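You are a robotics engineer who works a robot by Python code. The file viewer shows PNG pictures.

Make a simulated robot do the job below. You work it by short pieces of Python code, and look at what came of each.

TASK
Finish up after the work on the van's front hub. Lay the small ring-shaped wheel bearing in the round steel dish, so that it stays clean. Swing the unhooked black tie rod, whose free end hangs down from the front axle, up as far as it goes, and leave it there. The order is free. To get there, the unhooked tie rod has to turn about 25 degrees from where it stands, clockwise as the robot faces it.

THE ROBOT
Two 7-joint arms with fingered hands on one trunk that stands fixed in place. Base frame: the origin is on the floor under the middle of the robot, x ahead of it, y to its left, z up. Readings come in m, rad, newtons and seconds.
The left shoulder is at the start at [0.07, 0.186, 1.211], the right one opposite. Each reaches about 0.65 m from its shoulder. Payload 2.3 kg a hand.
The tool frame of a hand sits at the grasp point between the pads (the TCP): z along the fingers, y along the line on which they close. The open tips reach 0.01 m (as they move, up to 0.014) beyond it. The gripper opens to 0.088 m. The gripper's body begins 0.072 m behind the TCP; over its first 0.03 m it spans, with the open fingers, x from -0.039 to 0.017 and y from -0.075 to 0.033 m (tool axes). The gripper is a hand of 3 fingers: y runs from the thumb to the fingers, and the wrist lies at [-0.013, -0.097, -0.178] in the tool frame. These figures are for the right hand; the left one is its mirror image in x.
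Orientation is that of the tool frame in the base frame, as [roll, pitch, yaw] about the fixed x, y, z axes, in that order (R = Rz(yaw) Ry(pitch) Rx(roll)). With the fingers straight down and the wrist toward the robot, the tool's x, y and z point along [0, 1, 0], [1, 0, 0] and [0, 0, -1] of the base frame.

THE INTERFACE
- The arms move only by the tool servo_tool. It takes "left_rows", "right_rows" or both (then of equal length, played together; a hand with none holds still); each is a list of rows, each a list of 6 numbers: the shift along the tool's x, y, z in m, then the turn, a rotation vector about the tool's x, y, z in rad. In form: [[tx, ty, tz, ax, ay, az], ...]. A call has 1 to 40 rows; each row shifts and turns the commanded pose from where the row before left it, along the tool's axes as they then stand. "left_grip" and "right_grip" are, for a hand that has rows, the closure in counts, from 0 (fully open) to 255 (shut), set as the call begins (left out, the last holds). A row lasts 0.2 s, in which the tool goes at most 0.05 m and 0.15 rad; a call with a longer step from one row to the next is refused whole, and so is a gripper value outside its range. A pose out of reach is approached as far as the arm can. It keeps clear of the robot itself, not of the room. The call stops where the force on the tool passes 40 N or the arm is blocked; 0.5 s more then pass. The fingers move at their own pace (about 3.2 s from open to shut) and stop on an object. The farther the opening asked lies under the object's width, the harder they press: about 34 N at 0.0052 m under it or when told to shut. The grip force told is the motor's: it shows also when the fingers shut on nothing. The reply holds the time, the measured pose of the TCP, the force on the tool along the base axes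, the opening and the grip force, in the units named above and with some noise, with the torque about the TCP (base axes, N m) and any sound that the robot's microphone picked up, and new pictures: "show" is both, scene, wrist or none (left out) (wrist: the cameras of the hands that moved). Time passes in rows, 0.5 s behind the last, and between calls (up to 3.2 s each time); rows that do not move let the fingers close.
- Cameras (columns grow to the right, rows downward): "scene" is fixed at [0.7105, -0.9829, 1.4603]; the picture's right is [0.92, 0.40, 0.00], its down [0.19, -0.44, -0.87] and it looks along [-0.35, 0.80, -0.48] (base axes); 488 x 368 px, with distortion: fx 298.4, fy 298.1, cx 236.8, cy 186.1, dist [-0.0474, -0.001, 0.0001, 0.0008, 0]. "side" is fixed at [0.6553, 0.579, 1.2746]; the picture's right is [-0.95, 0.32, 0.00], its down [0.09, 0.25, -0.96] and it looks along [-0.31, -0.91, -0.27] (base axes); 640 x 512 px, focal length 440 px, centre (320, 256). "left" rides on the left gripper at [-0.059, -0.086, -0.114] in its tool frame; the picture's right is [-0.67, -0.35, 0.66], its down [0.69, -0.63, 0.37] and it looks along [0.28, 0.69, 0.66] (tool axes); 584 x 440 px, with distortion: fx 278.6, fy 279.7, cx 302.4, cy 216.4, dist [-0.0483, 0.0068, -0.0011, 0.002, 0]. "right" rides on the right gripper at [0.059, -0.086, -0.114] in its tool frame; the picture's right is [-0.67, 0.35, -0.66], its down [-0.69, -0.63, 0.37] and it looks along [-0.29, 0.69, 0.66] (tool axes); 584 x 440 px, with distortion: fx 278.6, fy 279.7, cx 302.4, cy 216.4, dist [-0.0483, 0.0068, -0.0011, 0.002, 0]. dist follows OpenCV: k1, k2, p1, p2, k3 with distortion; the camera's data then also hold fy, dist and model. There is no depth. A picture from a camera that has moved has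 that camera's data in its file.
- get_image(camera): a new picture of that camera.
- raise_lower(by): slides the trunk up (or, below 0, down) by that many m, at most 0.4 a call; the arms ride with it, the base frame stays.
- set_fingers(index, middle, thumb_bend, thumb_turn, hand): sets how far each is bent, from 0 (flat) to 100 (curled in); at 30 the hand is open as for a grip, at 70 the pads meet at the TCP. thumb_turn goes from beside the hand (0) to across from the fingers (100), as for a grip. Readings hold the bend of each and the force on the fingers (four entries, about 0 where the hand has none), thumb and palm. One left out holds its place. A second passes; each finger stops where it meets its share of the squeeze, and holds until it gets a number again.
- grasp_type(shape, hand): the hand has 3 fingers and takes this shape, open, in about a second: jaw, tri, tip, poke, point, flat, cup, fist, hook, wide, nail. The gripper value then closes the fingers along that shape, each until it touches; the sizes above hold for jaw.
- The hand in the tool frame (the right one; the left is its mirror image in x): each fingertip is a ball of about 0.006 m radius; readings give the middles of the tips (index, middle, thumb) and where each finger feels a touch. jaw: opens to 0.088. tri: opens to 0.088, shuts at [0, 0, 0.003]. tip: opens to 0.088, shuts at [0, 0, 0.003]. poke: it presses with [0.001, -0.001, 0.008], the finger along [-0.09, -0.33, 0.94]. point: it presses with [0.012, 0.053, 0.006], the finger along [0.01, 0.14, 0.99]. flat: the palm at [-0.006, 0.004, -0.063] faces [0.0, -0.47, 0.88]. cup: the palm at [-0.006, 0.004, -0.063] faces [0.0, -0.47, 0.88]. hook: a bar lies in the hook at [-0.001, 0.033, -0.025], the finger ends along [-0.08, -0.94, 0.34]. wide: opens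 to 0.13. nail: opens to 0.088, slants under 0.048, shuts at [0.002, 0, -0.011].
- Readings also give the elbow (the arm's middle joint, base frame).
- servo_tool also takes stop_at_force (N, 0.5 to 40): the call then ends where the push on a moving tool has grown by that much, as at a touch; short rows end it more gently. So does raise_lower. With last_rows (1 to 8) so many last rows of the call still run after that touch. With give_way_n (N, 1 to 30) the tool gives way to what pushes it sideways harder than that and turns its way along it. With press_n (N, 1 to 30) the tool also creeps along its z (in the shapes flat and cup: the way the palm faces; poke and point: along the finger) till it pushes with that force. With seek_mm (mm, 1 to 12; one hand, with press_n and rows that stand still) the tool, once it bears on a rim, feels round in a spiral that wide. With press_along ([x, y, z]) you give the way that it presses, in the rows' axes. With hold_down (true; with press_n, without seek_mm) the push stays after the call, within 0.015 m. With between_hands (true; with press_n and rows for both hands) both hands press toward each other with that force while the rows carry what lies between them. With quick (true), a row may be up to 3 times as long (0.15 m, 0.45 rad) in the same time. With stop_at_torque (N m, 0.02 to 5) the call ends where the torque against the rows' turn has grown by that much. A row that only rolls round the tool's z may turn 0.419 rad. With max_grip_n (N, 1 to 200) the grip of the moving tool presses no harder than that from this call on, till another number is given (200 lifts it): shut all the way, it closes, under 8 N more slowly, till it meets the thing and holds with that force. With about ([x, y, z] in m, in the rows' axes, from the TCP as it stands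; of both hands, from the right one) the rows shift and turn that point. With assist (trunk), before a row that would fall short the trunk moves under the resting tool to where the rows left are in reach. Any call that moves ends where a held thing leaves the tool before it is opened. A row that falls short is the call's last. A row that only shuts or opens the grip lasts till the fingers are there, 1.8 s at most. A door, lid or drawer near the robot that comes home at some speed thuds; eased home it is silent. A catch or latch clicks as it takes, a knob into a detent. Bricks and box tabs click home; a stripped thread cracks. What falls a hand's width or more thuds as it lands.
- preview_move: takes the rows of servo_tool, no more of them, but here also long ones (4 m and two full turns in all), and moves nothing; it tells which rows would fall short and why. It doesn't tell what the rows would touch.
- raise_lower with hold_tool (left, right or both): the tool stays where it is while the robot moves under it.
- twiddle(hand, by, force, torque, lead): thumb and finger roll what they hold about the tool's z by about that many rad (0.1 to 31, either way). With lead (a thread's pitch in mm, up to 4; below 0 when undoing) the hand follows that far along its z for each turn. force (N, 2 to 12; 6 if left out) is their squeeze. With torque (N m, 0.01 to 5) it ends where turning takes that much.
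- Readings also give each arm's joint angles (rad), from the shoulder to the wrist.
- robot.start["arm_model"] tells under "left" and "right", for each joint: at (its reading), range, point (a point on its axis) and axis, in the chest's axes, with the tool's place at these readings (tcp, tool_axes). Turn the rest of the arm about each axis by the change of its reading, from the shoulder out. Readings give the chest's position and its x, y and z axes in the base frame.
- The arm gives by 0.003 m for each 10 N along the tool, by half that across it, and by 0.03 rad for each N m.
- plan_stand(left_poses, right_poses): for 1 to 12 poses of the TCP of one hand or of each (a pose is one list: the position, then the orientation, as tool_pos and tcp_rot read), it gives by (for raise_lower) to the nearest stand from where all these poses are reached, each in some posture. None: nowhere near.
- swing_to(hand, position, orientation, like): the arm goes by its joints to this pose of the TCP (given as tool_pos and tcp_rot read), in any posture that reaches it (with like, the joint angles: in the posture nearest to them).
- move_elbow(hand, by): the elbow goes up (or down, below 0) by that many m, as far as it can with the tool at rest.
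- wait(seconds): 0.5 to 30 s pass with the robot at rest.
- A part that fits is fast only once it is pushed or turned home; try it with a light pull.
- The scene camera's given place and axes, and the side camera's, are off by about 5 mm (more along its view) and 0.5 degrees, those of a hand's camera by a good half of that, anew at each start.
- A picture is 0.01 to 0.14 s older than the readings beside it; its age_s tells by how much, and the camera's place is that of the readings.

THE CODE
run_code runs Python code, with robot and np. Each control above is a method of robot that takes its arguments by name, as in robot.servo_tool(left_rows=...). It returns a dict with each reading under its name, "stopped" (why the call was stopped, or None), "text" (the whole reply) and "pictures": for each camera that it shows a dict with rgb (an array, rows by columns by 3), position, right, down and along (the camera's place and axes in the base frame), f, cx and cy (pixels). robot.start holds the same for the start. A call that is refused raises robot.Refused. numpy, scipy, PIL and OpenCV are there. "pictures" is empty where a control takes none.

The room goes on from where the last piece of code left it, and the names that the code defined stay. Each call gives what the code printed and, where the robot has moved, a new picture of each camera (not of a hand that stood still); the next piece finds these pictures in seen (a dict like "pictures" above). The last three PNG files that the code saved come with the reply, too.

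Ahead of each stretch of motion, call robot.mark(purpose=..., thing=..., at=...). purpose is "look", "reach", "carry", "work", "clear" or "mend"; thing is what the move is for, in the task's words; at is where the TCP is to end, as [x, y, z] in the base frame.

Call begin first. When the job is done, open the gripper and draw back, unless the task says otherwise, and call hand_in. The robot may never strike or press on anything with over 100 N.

Request:
begin()

```text
The code runs in /workdir/runs/start0.
clock: 0.0
left_tool_pos: [0.3781, -0.0357, 1.3444]
left_tcp_rot: [-3.139, 0.0, 1.573]
left_wrist_force: [-0.4, -0.1, 0.6]
left_ft_torque: [0.01, -0.03, 0.05]
left_gripper_width: 0.0875
left_gripper_force: 0.1
left_shape: jaw
left_bend: [30.0, 30.0, 30.0, 97.0]
left_finger forces: [0.1, 0.0, 0.0, 0.1, 0.1, 0.1]
left_fingertips: [[-0.005, 0.0487, 0.0019], [0.0087, 0.0505, 0.0029], [0.0002, -0.0504, 0.0013]]
left_joint angles: [2.606, -0.164, 1.442, 0.716, 1.967, 1.735, -2.253]
left_elbow: [0.1876, 0.126, 1.3976]
right_tool_pos: [0.2483, -0.3288, 1.3947]
right_tcp_rot: [-3.14, -0.002, 1.571]
right_wrist_force: [0.1, 0.3, 0.4]
right_ft_torque: [-0.02, 0.01, 0.0]
right_gripper_width: 0.0877
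right_gripper_force: 0.0
right_shape: jaw
right_bend: [30.0, 30.0, 30.0, 97.0]
right_finger forces: [0.0, 0.0, 0.0, 0.0, 0.0, 0.0]
right_fingertips: [[0.0054, 0.0492, 0.0018], [-0.0087, 0.0505, 0.0032], [0.0003, -0.0499, 0.0007]]
right_joint angles: [2.899, -0.133, -1.63, 1.094, -2.143, 1.983, 2.035]
right_elbow: [0.1253, -0.1785, 1.4364]
trunk travel left (down, up): [-0.769, 0.071]
chest position: [0.0027, -0.0024, 1.2117]
chest axes: [[1.0, 0.0, -0.003], [0.0, 1.0, 0.0021], [0.003, -0.0021, 1.0]]
at 0 s; pictures: scene, right, left, side
```

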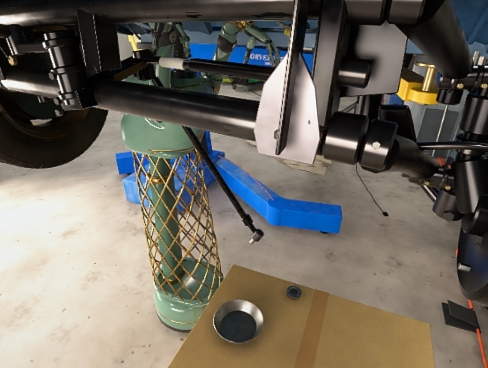

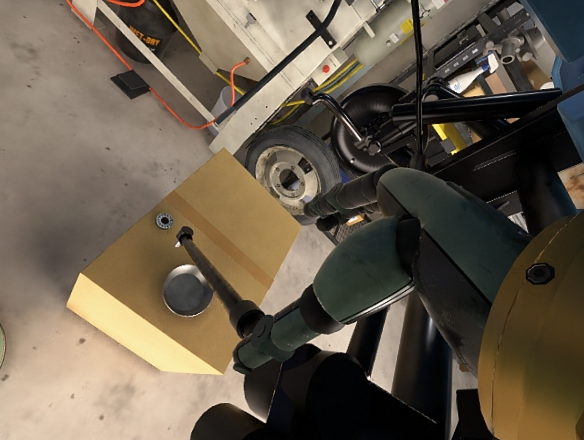

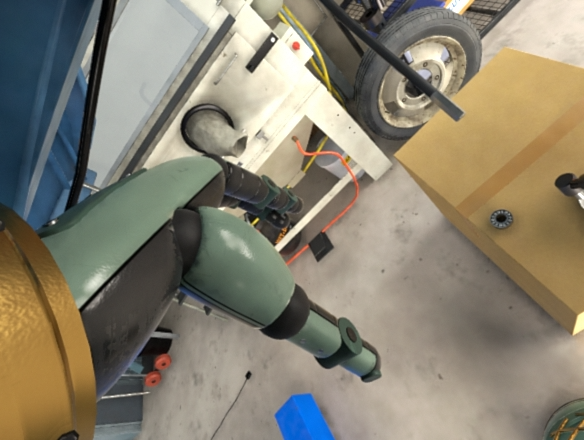

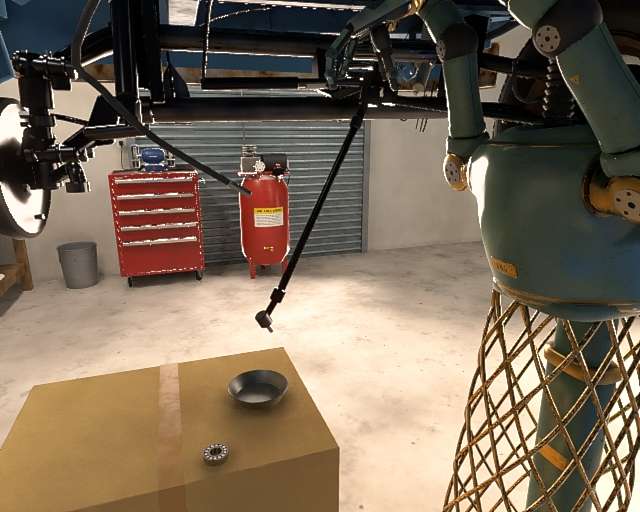

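```python
import cv2, json
from PIL import Image
S=robot.start
print([k for k in S.keys()])
for k,p in S['pictures'].items():
    print(k,{a:(b if a!='rgb' else b.shape) for a,b in p.items()})
print(S['arm_model'])
def up(img,name,box=None,s=3):
    im=Image.fromarray(img)
    if box: im=im.crop(box)
    im=im.resize((int(im.width*s),int(im.height*s)),Image.BICUBIC); im.save(name)
up(S['pictures']['scene']['rgb'],'a.png',s=3)
up(S['pictures']['side']['rgb'],'b.png',s=2.4)
up(S['pictures']['right']['rgb'],'c.png',s=2.4)
```

```text
['stopped', 'text', 'clock', 'left_tool_pos', 'left_tcp_rot', 'left_wrist_force', 'left_ft_torque', 'left_gripper_width', 'left_gripper_force', 'left_shape', 'left_bend', 'left_finger forces', 'left_fingertips', 'left_joint angles', 'left_elbow', 'right_tool_pos', 'right_tcp_rot', 'right_wrist_force', 'right_ft_torque', 'right_gripper_width', 'right_gripper_force', 'right_shape', 'right_bend', 'right_finger forces', 'right_fingertips', 'right_joint angles', 'right_elbow', 'trunk travel left (down, up)', 'chest position', 'chest axes', 'pictures', 'arm_model']
scene {'position': array([ 0.7105, -0.9829,  1.4603]), 'right': array([0.9173, 0.3981, 0.    ]), 'down': array([ 0.193 , -0.4447, -0.8747]), 'along': array([-0.3482,  0.8024, -0.4847]), 'f': 298.4, 'cx': 236.8, 'cy': 186.1, 'fy': 298.1, 'dist': array([-0.0474, -0.001 ,  0.0001,  0.0008,  0.    ]), 'model': 'radial', 'age_s': 0.053, 'rgb': (368, 488, 3)}
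right {'position': array([ 0.164 , -0.2692,  1.508 ]), 'right': array([ 0.348 , -0.6709,  0.6549]), 'down': array([-0.6311, -0.6842, -0.3655]), 'along': array([ 0.6933, -0.2861, -0.6614]), 'f': 278.6, 'cx': 302.4, 'cy': 216.4, 'fy': 279.7, 'dist': array([-0.0483,  0.0068, -0.0011,  0.002 ,  0.    ]), 'model': 'radial', 'age_s': 0.026, 'rgb': (440, 584, 3)}
left {'position': array([ 0.2939, -0.0951,  1.461 ]), 'right': array([-0.3499, -0.6695, -0.6552]), 'down': array([-0.6305,  0.6857, -0.3638]), 'along': array([ 0.6928,  0.2858, -0.6621]), 'f': 278.6, 'cx': 302.4, 'cy': 216.4, 'fy': 279.7, 'dist': array([-0.0483,  0.0068, -0.0011,  0.002 ,  0.    ]), 'model': 'radial', 'age_s': 0.053, 'rgb': (440, 584, 3)}
side {'position': array([0.6553, 0.579 , 1.2746]), 'right': array([-0.9464,  0.323 ,  0.    ]), 'down': array([ 0.0856,  0.2509, -0.9642]), 'along': array([-0.3114, -0.9125, -0.2651]), 'f': 440.3, 'cx': 320.0, 'cy': 256.0, 'age_s': 0.034, 'rgb': (512, 640, 3)}
{'left': {'at': [2.6063, -0.16354, 1.44217, 0.71541, 1.96768, 1.73486, -2.2527], 'range': [[-1.15192, 2.96706], [-0.40143, 2.56563], [-2.56563, 2.56563], [0.03491, 2.51327], [-2.86234, 2.86234], [-2.00713, 2.00713], [-3.00197, 3.00197]], 'point': [[0.0664, 0.1347, -0.0004], [0.0664, 0.1884, -0.0005], [0.1008, 0.1774, 0.0579], [0.1816, 0.129, 0.1894], [0.2155, 0.092, 0.2402], [0.2725, -0.0177, 0.3134], [0.3058, -0.0178, 0.2696]], 'axis': [[0.0, -1.0, 0.0021], [-0.8616, 0.0011, 0.5076], [-0.5008, 0.1611, -0.8504], [0.8651, 0.1255, -0.4857], [-0.3967, 0.7636, -0.5094], [0.6175, 0.6326, 0.4675], [-0.6053, 0.0025, 0.796]], 'slides': [False, False, False, False, False, False, False], 'tcp': [0.3702, -0.0309, 0.136], 'tool_axes': [[-0.0009, 1.0, -0.0039], [1.0, 0.0009, 0.0044], [0.0044, -0.0039, -1.0]]}, 'right': {'at':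 [2.89969, -0.13334, -1.62996, 1.09485, -2.14257, 1.98269, 2.03575], 'range': [[-1.15192, 2.96706], [-0.40143, 2.56563], [-2.56563, 2.56563], [0.03491, 2.51327], [-2.86234, 2.86234], [-2.00713, 2.00713], [-3.00197, 3.00197]], 'point': [[0.0664, -0.1297, 0.0002], [0.0664, -0.1834, 0.0003], [0.0825, -0.1742, 0.0664], [0.1194, -0.1754, 0.2239], [0.1302, -0.2174, 0.2806], [0.1423, -0.3348, 0.3625], [0.1756, -0.3349, 0.3187]], 'axis': [[0.0, -1.0, 0.0021], [0.9716, -0.0005, -0.2366], [0.2345, 0.1349, 0.9627], [0.9718, -0.0591, -0.2284], [0.0843, -0.8173, 0.57], [0.7112, 0.45, 0.5401], [0.6058, -0.0026, -0.7956]], 'slides': [False, False, False, False, False, False, False], 'tcp': [0.2401, -0.3227, 0.1851], 'tool_axes': [[0.0001, 1.0, -0.0031], [1.0, -0.0001, 0.0051], [0.0051, -0.0031, -1.0]]}}
at 0 s; pictures: a.png, b.png, c.png
```

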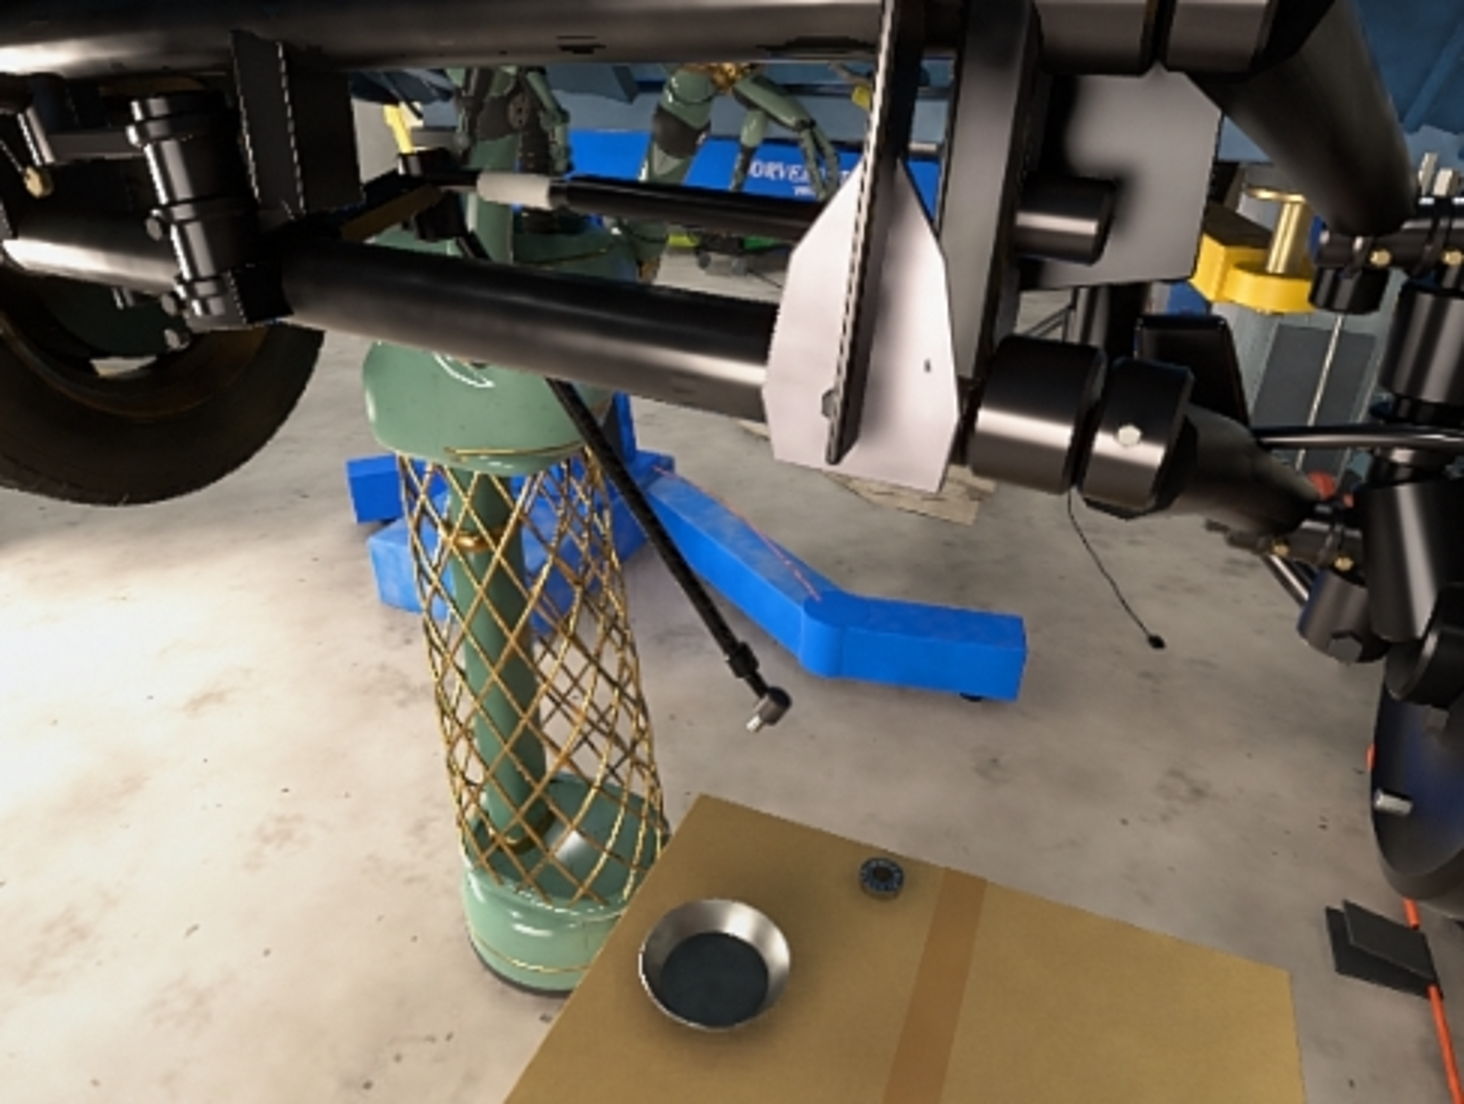

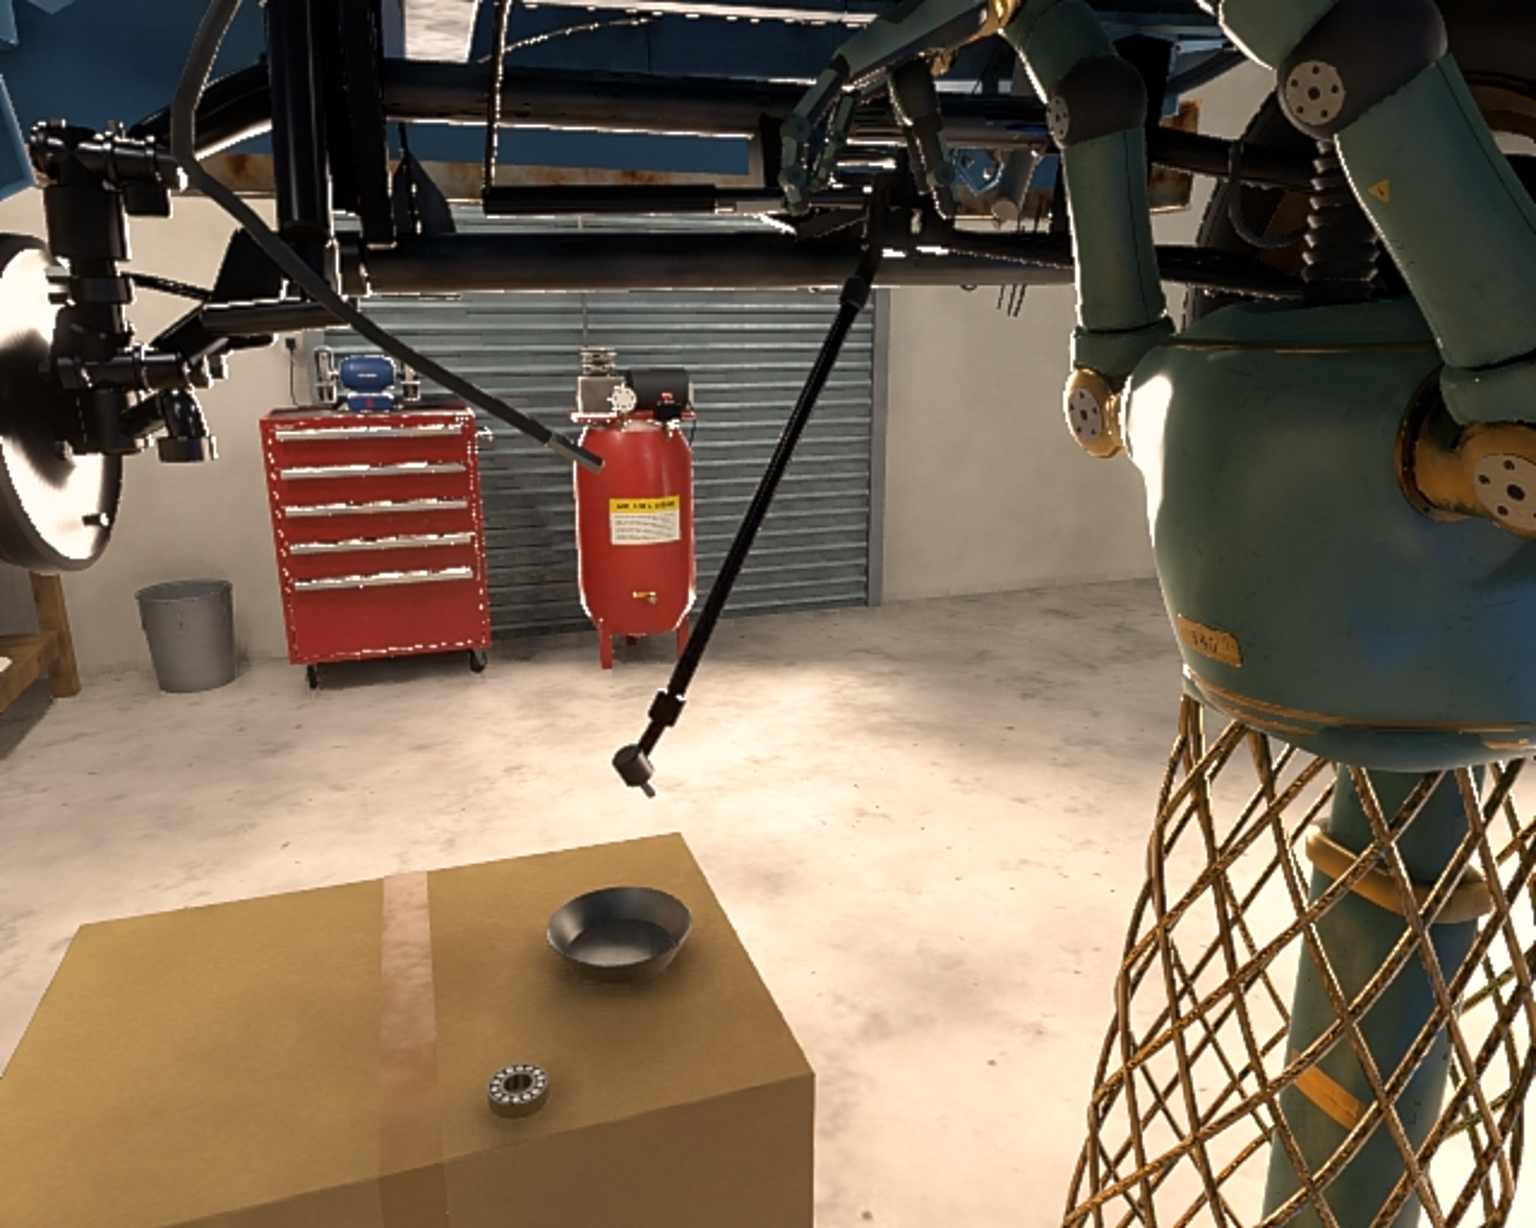

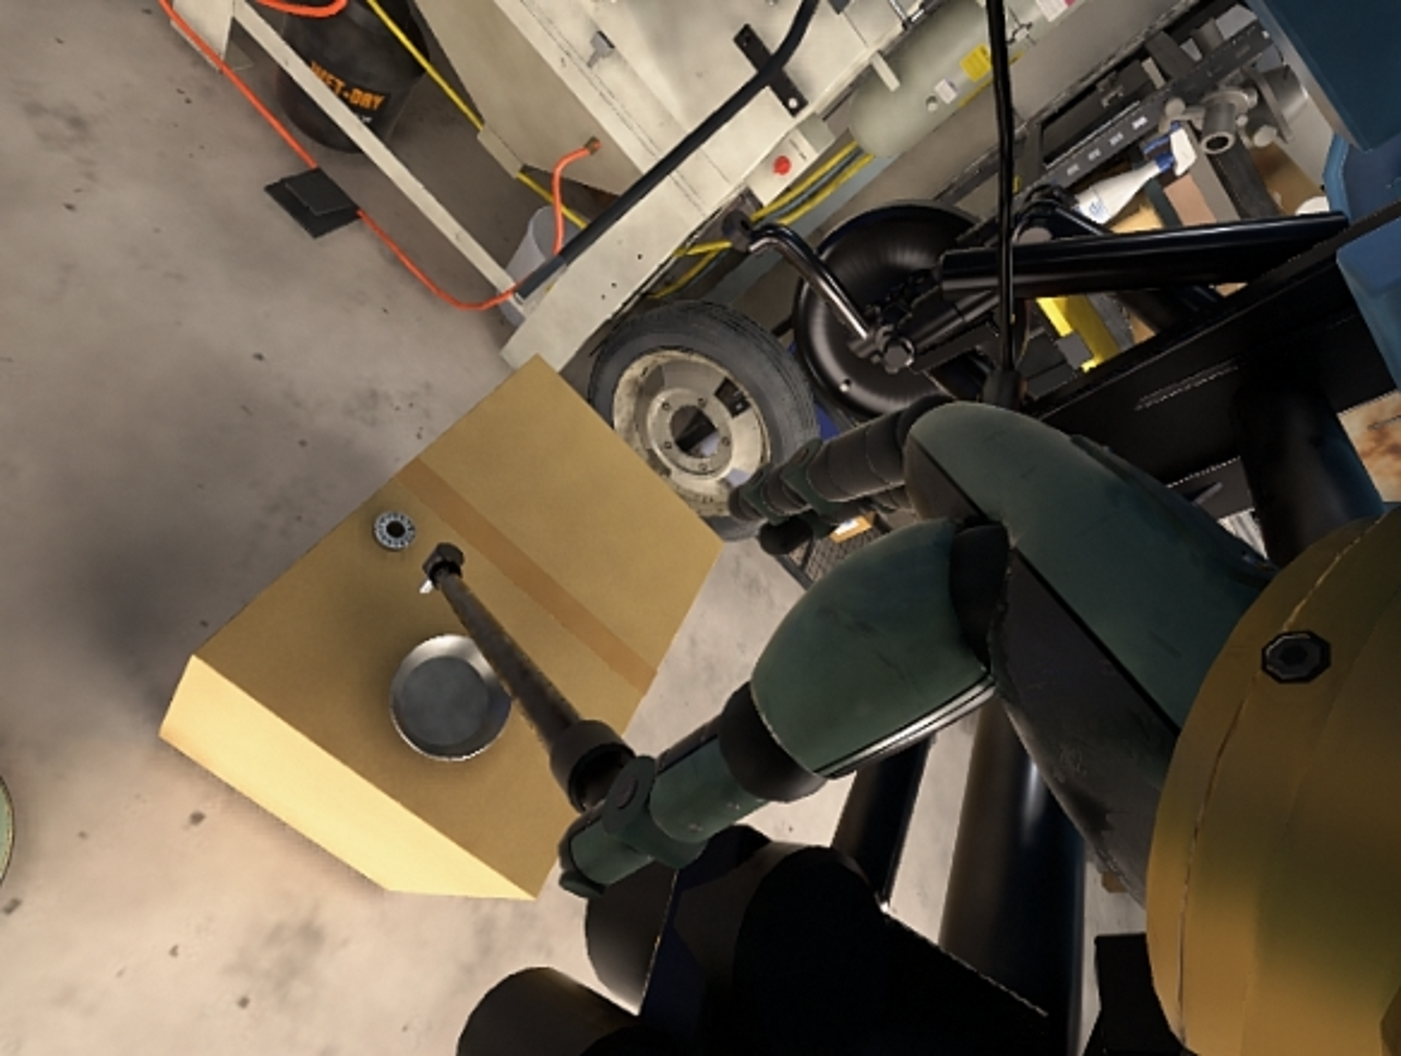

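```python
P=S['pictures']
def ray(p,u,v):
    fy=p.get('fy',p['f'])
    K=np.array([[p['f'],0,p['cx']],[0,fy,p['cy']],[0,0,1.]])
    d=np.array(p.get('dist',np.zeros(5)),float)
    x,y=cv2.undistortPoints(np.array([[[u,v]]],float),K,d)[0,0]
    r=np.array(p['right'])*x+np.array(p['down'])*y+np.array(p['along'])
    return np.array(p['position'],float),r/np.linalg.norm(r)
def proj(p,X):
    X=np.atleast_2d(np.array(X,float))-np.array(p['position'])
    c=np.stack([X@np.array(p['right']),X@np.array(p['down']),X@np.array(p['along'])],1)
    fy=p.get('fy',p['f'])
    K=np.array([[p['f'],0,p['cx']],[0,fy,p['cy']],[0,0,1.]])
    d=np.array(p.get('dist',np.zeros(5)),float)
    uv,_=cv2.projectPoints(c.reshape(-1,1,3),np.zeros(3),np.zeros(3),K,d)
    return uv.reshape(-1,2)
def tri(obs,verbose=True):
    A=np.zeros((3,3));b=np.zeros(3)
    for p,u,v in obs:
        o,r=ray(p,u,v);M=np.eye(3)-np.outer(r,r);A+=M;b+=M@o
    X=np.linalg.solve(A,b)
    if verbose: print(X.round(4),[ (proj(p,X)[0]-[u,v]).round(1).tolist() for p,u,v in obs])
    return X
def crop(img,box,s,gamma=1.0):
    # pixel-centre grid labels
    x0,y0,x1,y1=box
    a=img[y0:y1,x0:x1]
    a=(255*(a/255.)**gamma).astype(np.uint8)
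    a=cv2.resize(a,None,fx=s,fy=s,interpolation=cv2.INTER_CUBIC)
    a=np.ascontiguousarray(a)
    st=10 if s>=5 else 20
    for x in range((x0//st+1)*st,x1,st):
        X=int((x-x0+.5)*s); cv2.line(a,(X,0),(X,8),(255,255,0),1); cv2.putText(a,str(x),(X-12,20),0,0.4,(255,255,0),1)
    for y in range((y0//st+1)*st,y1,st):
        Y=int((y-y0+.5)*s); cv2.line(a,(0,Y),(8,Y),(255,255,0),1); cv2.putText(a,str(y),(10,Y+4),0,0.4,(255,255,0),1)
    return a
def save(a,n): Image.fromarray(a).save(n)
save(crop(P['side']['rgb'],(300,20,460,150),8,0.5),'a.png')
save(crop(P['scene']['rgb'],(100,10,260,140),8,0.5),'b.png')
up(P['left']['rgb'],'c.png',s=2.4)
bear=tri([(P['scene'],881/3-.33,875/3-.33),(P['side'],518/2.4-.3,1083/2.4-.3),(P['right'],394/2.4-.3,528/2.4-.3),(P['left'],501,218)])
dish=tri([(P['scene'],715/3-.33,964/3-.33),(P['side'],619/2.4-.3,925/2.4-.3),(P['right'],451/2.4-.3,696/2.4-.3)])
end=tri([(P['scene'],772/3-.33,705/3-.33),(P['side'],632/2.4-.3,765/2.4-.3),(P['right'],447/2.4-.3,558/2.4-.3)])
```

```text
[ 0.6074 -0.2342  0.6356] [[1.7, -0.0], [1.2, -1.0], [0.3, 1.4], [-0.7, 1.0]]
[ 0.479  -0.4288  0.649 ] [[1.5, -0.4], [1.1, 0.3], [0.7, 1.0]]
[ 0.4856 -0.2971  0.8935] [[1.8, 0.0], [0.4, -1.0], [-1.0, 1.8]]
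at 0 s; pictures: a.png, b.png, c.png
```

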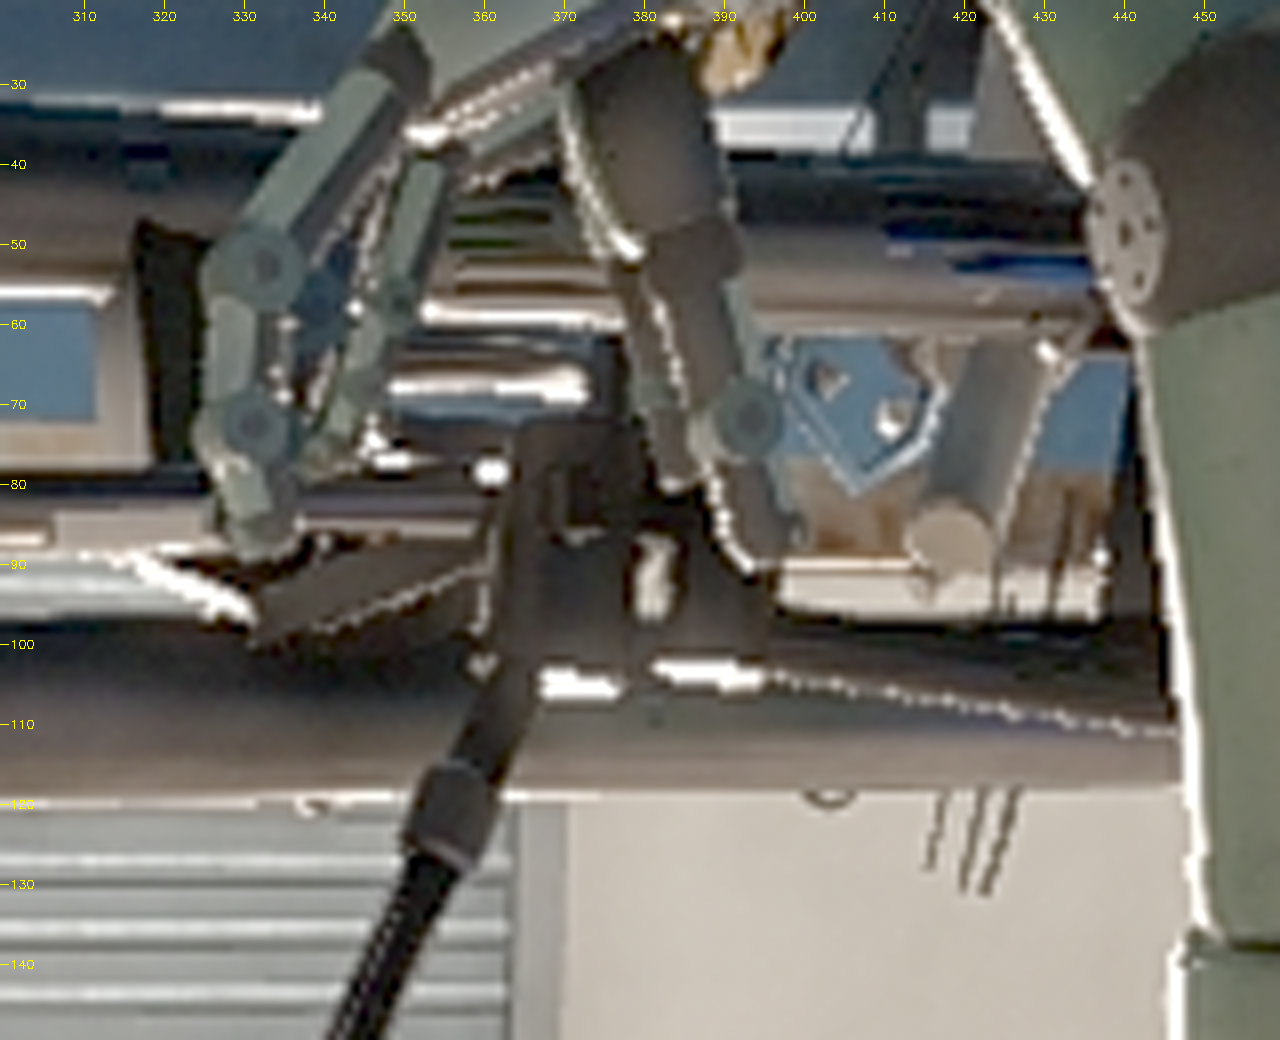

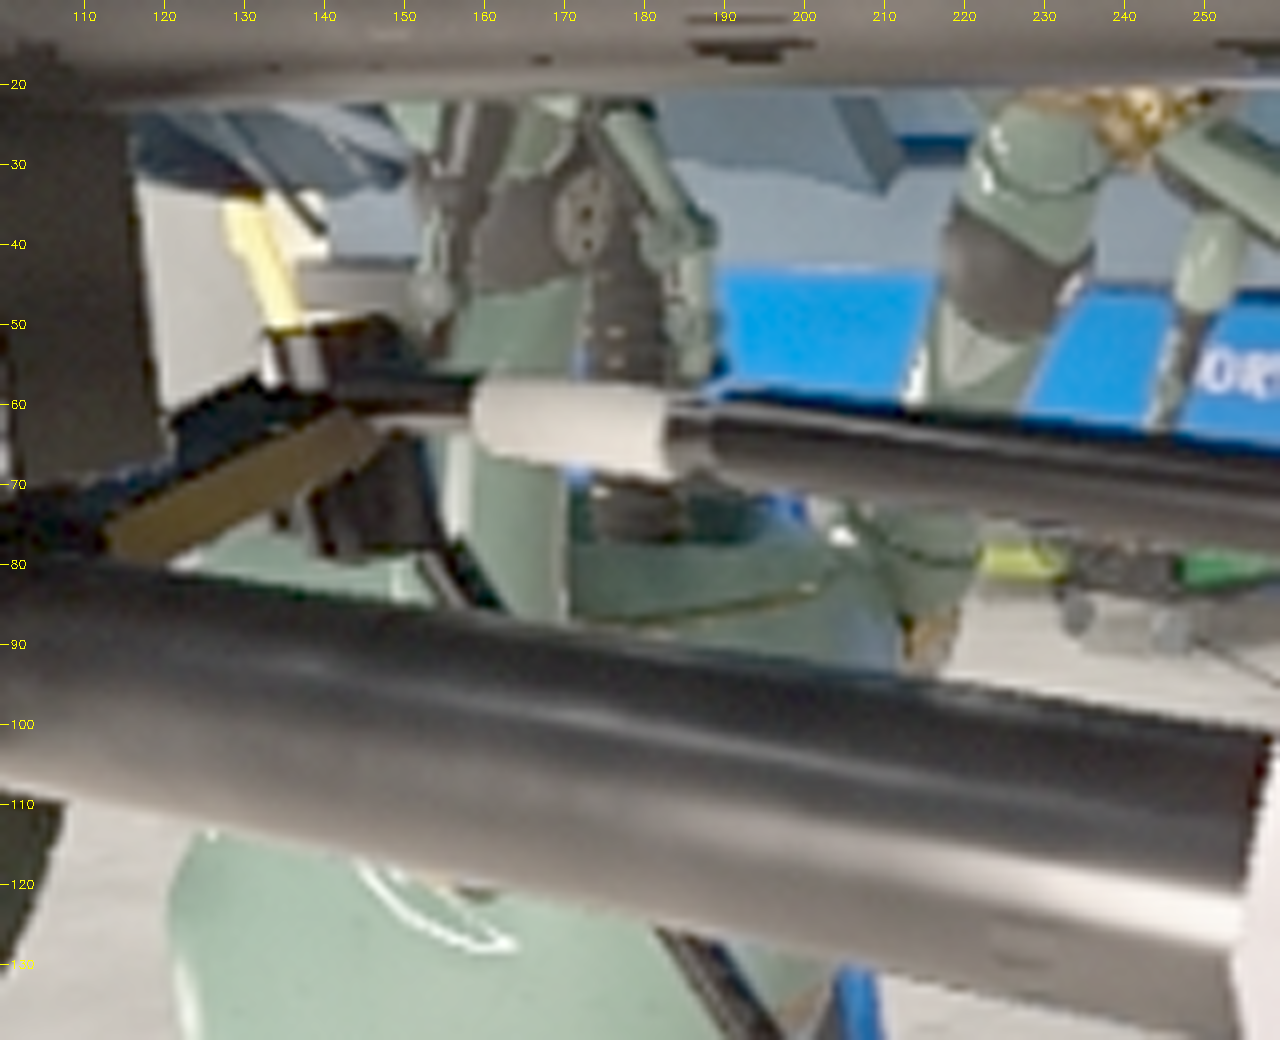

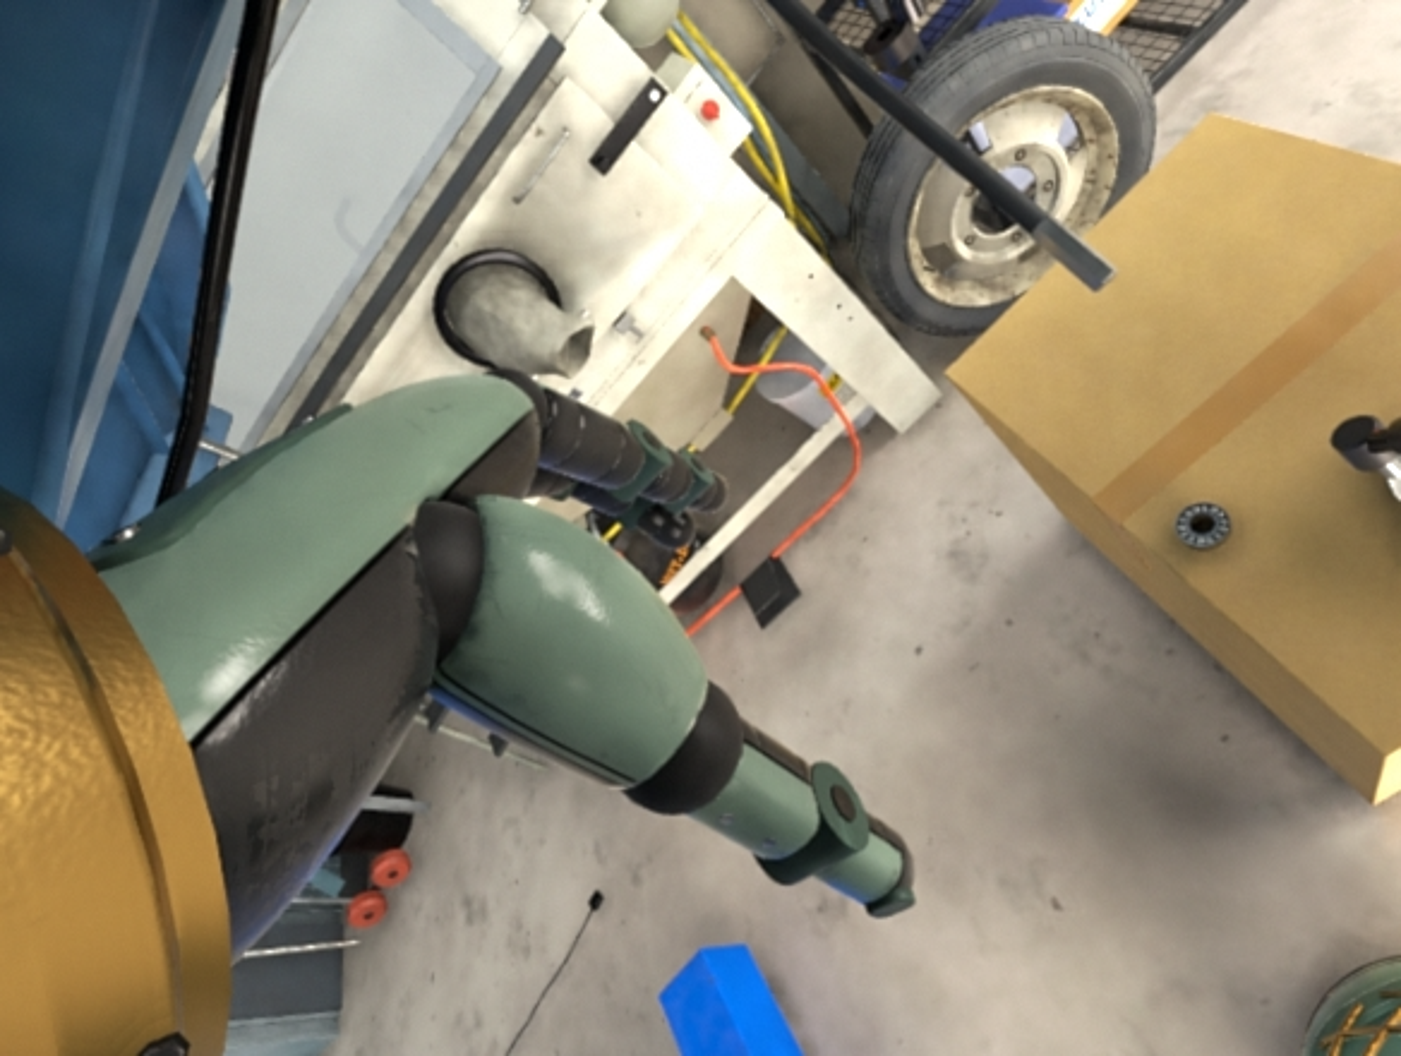

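```python
a=crop(P['side']['rgb'],(240,270,310,345),10,0.6); b=crop(P['scene']['rgb'],(215,185,285,260),10,0.6)
save(np.hstack([a,b]),'a.png')
save(crop(P['right']['rgb'],(150,200,370,440),5,0.4),'b.png')
save(crop(P['left']['rgb'],(470,150,584,250),10,0.6),'c.png')
```

```text
at 0 s; pictures: a.png, b.png, c.png
```

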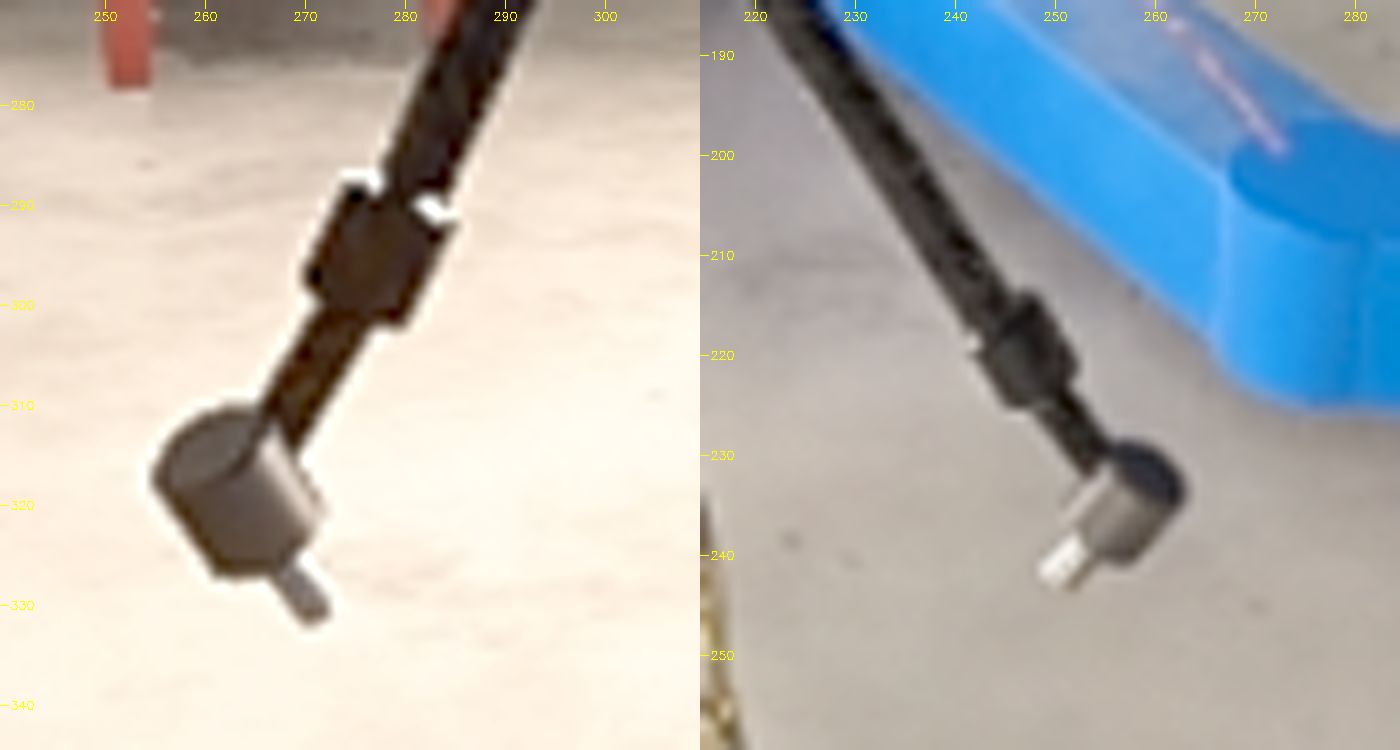

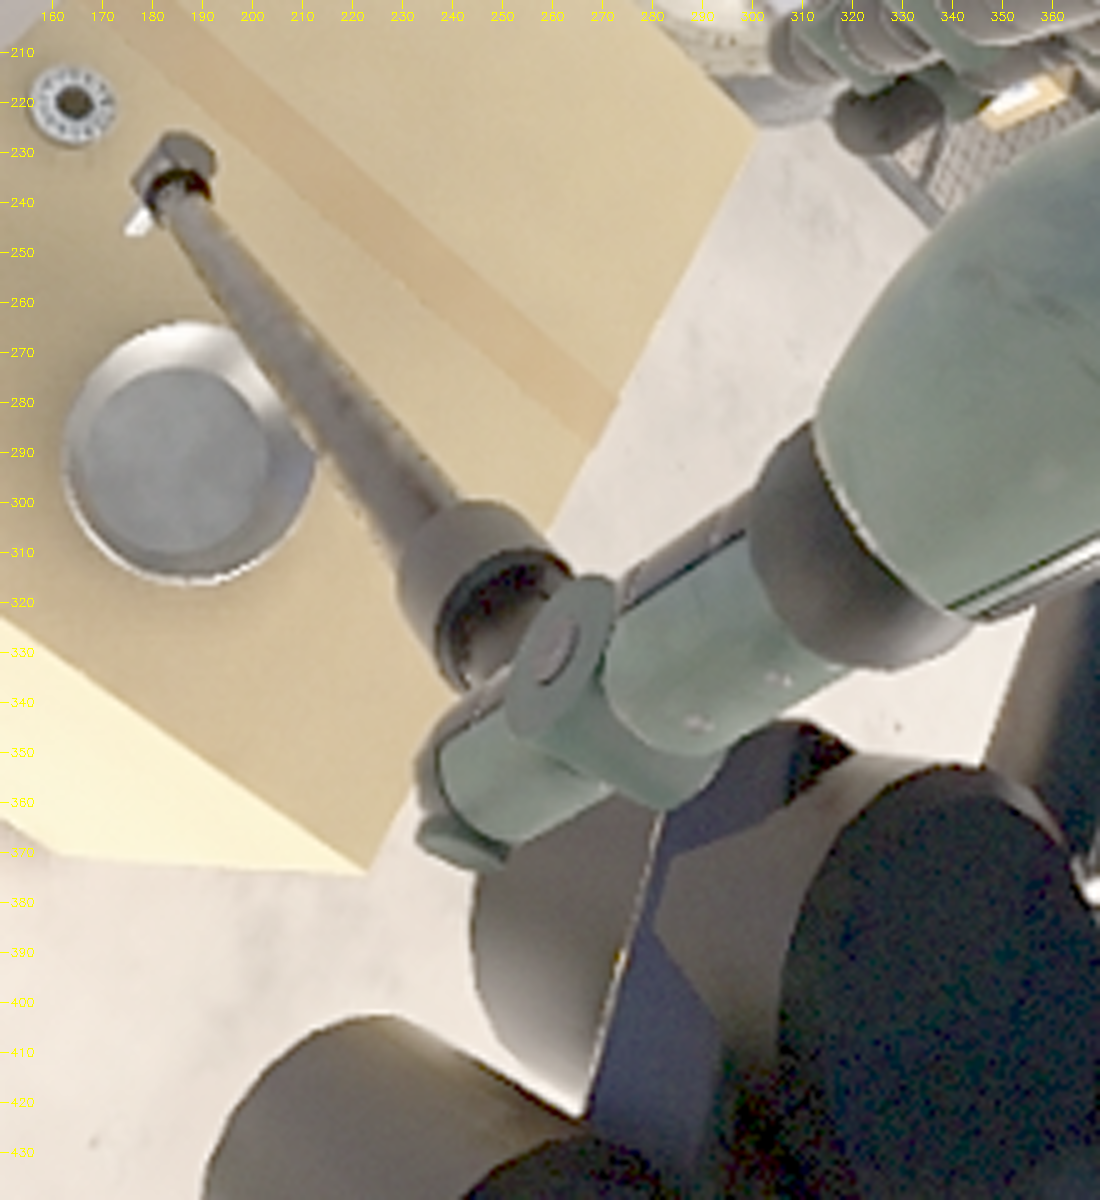

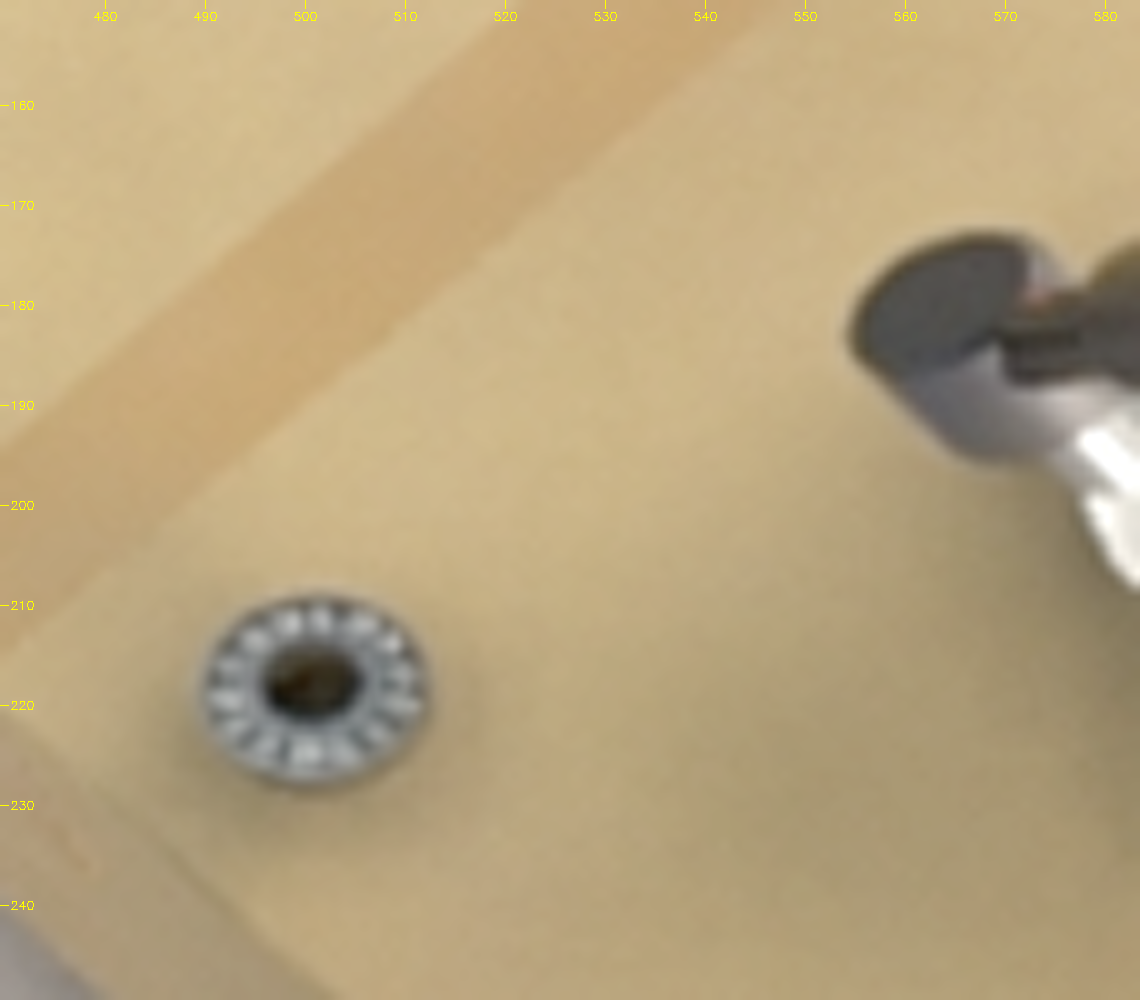

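```python
c1=tri([(P['scene'],247.2,219.7),(P['side'],277.3,295),(P['right'],185.2,237.5)])
e=tri([(P['scene'],257,235),(P['side'],263.3,318.7),(P['right'],184.5,233.5),(P['left'],567,184)])
c2=tri([(P['side'],355.5,121.5),(P['right'],248,318)])
pv=tri([(P['side'],370,97),(P['scene'],145.5,71.5),(P['right'],281,385)])
print('dir',(c1-c2)/np.linalg.norm(c1-c2),np.linalg.norm(c1-c2))
print('dir',(e-pv)/np.linalg.norm(e-pv),np.linalg.norm(e-pv))
k1=tri([(P['scene'],701/3-.33,794/3-.33),(P['side'],815/2.4-.3,1073/2.4-.3),(P['right'],192/2.4-.3,656/2.4-.3),(P['left'],1385/2.4-.3,756/2.4-.3)])
k2=tri([(P['side'],679/2.4-.3,832/2.4-.3),(P['right'],535/2.4-.3,899/2.4-.3)])
k3=tri([(P['side'],81/2.4-.3,925/2.4-.3),(P['right'],725/2.4-.3,543/2.4-.3),(P['left'],1210/2.4-.3,113/2.4-.3)])
k4=tri([(P['scene'],1288/3-.33,971/3-.33),(P['right'],537/2.4-.3,353/2.4-.3),(P['left'],944/2.4-.3,373/2.4-.3)])
hose=tri([(P['side'],603/2.4-.3,466/2.4-.3),(P['right'],520/2.4-.3,293/2.4-.3),(P['left'],1105/2.4-.3,279/2.4-.3)])
a=crop(P['side']['rgb'],(190,360,300,475),10,0.8); save(a,'a.png')
a=crop(P['scene']['rgb'],(200,275,310,350),10,0.8); save(a,'b.png')
```

```text
[ 0.452  -0.3008  0.9415] [[1.1, 0.1], [0.4, -0.7], [-0.6, 1.1]]
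[ 0.4843 -0.298   0.8921] [[1.3, 0.1], [0.7, -0.8], [0.2, 1.3], [-0.8, 0.9]]
[ 0.2516 -0.3592  1.303 ] [[0.2, 0.1], [0.6, -0.4]]
[ 0.209  -0.3767  1.3568] [[0.6, -0.0], [0.7, 0.4], [2.7, 1.3]]
dir [ 0.47994183  0.13980863 -0.86608856] 0.41743269565933616
dir [ 0.50432263  0.14426475 -0.85137909] 0.5458614731794402
[ 0.3507 -0.1812  0.6184] [[0.7, 0.2], [0.3, -0.5], [-0.5, 0.4], [0.4, 0.1]]
[ 0.3536 -0.6728  0.6217] [[0.3, 0.1], [0.3, -0.2]]
[ 1.0492 -0.6792  0.6179] [[0.5, -0.2], [0.7, 0.5], [-1.3, 1.1]]
[ 1.0428 -0.1822  0.6232] [[1.3, -0.9], [0.5, 0.5], [0.6, 1.0]]
[ 0.5195 -0.2016  1.1764] [[-0.7, -1.5], [0.4, 1.9], [-1.7, 2.6]]
at 0 s; pictures: a.png, b.png
```

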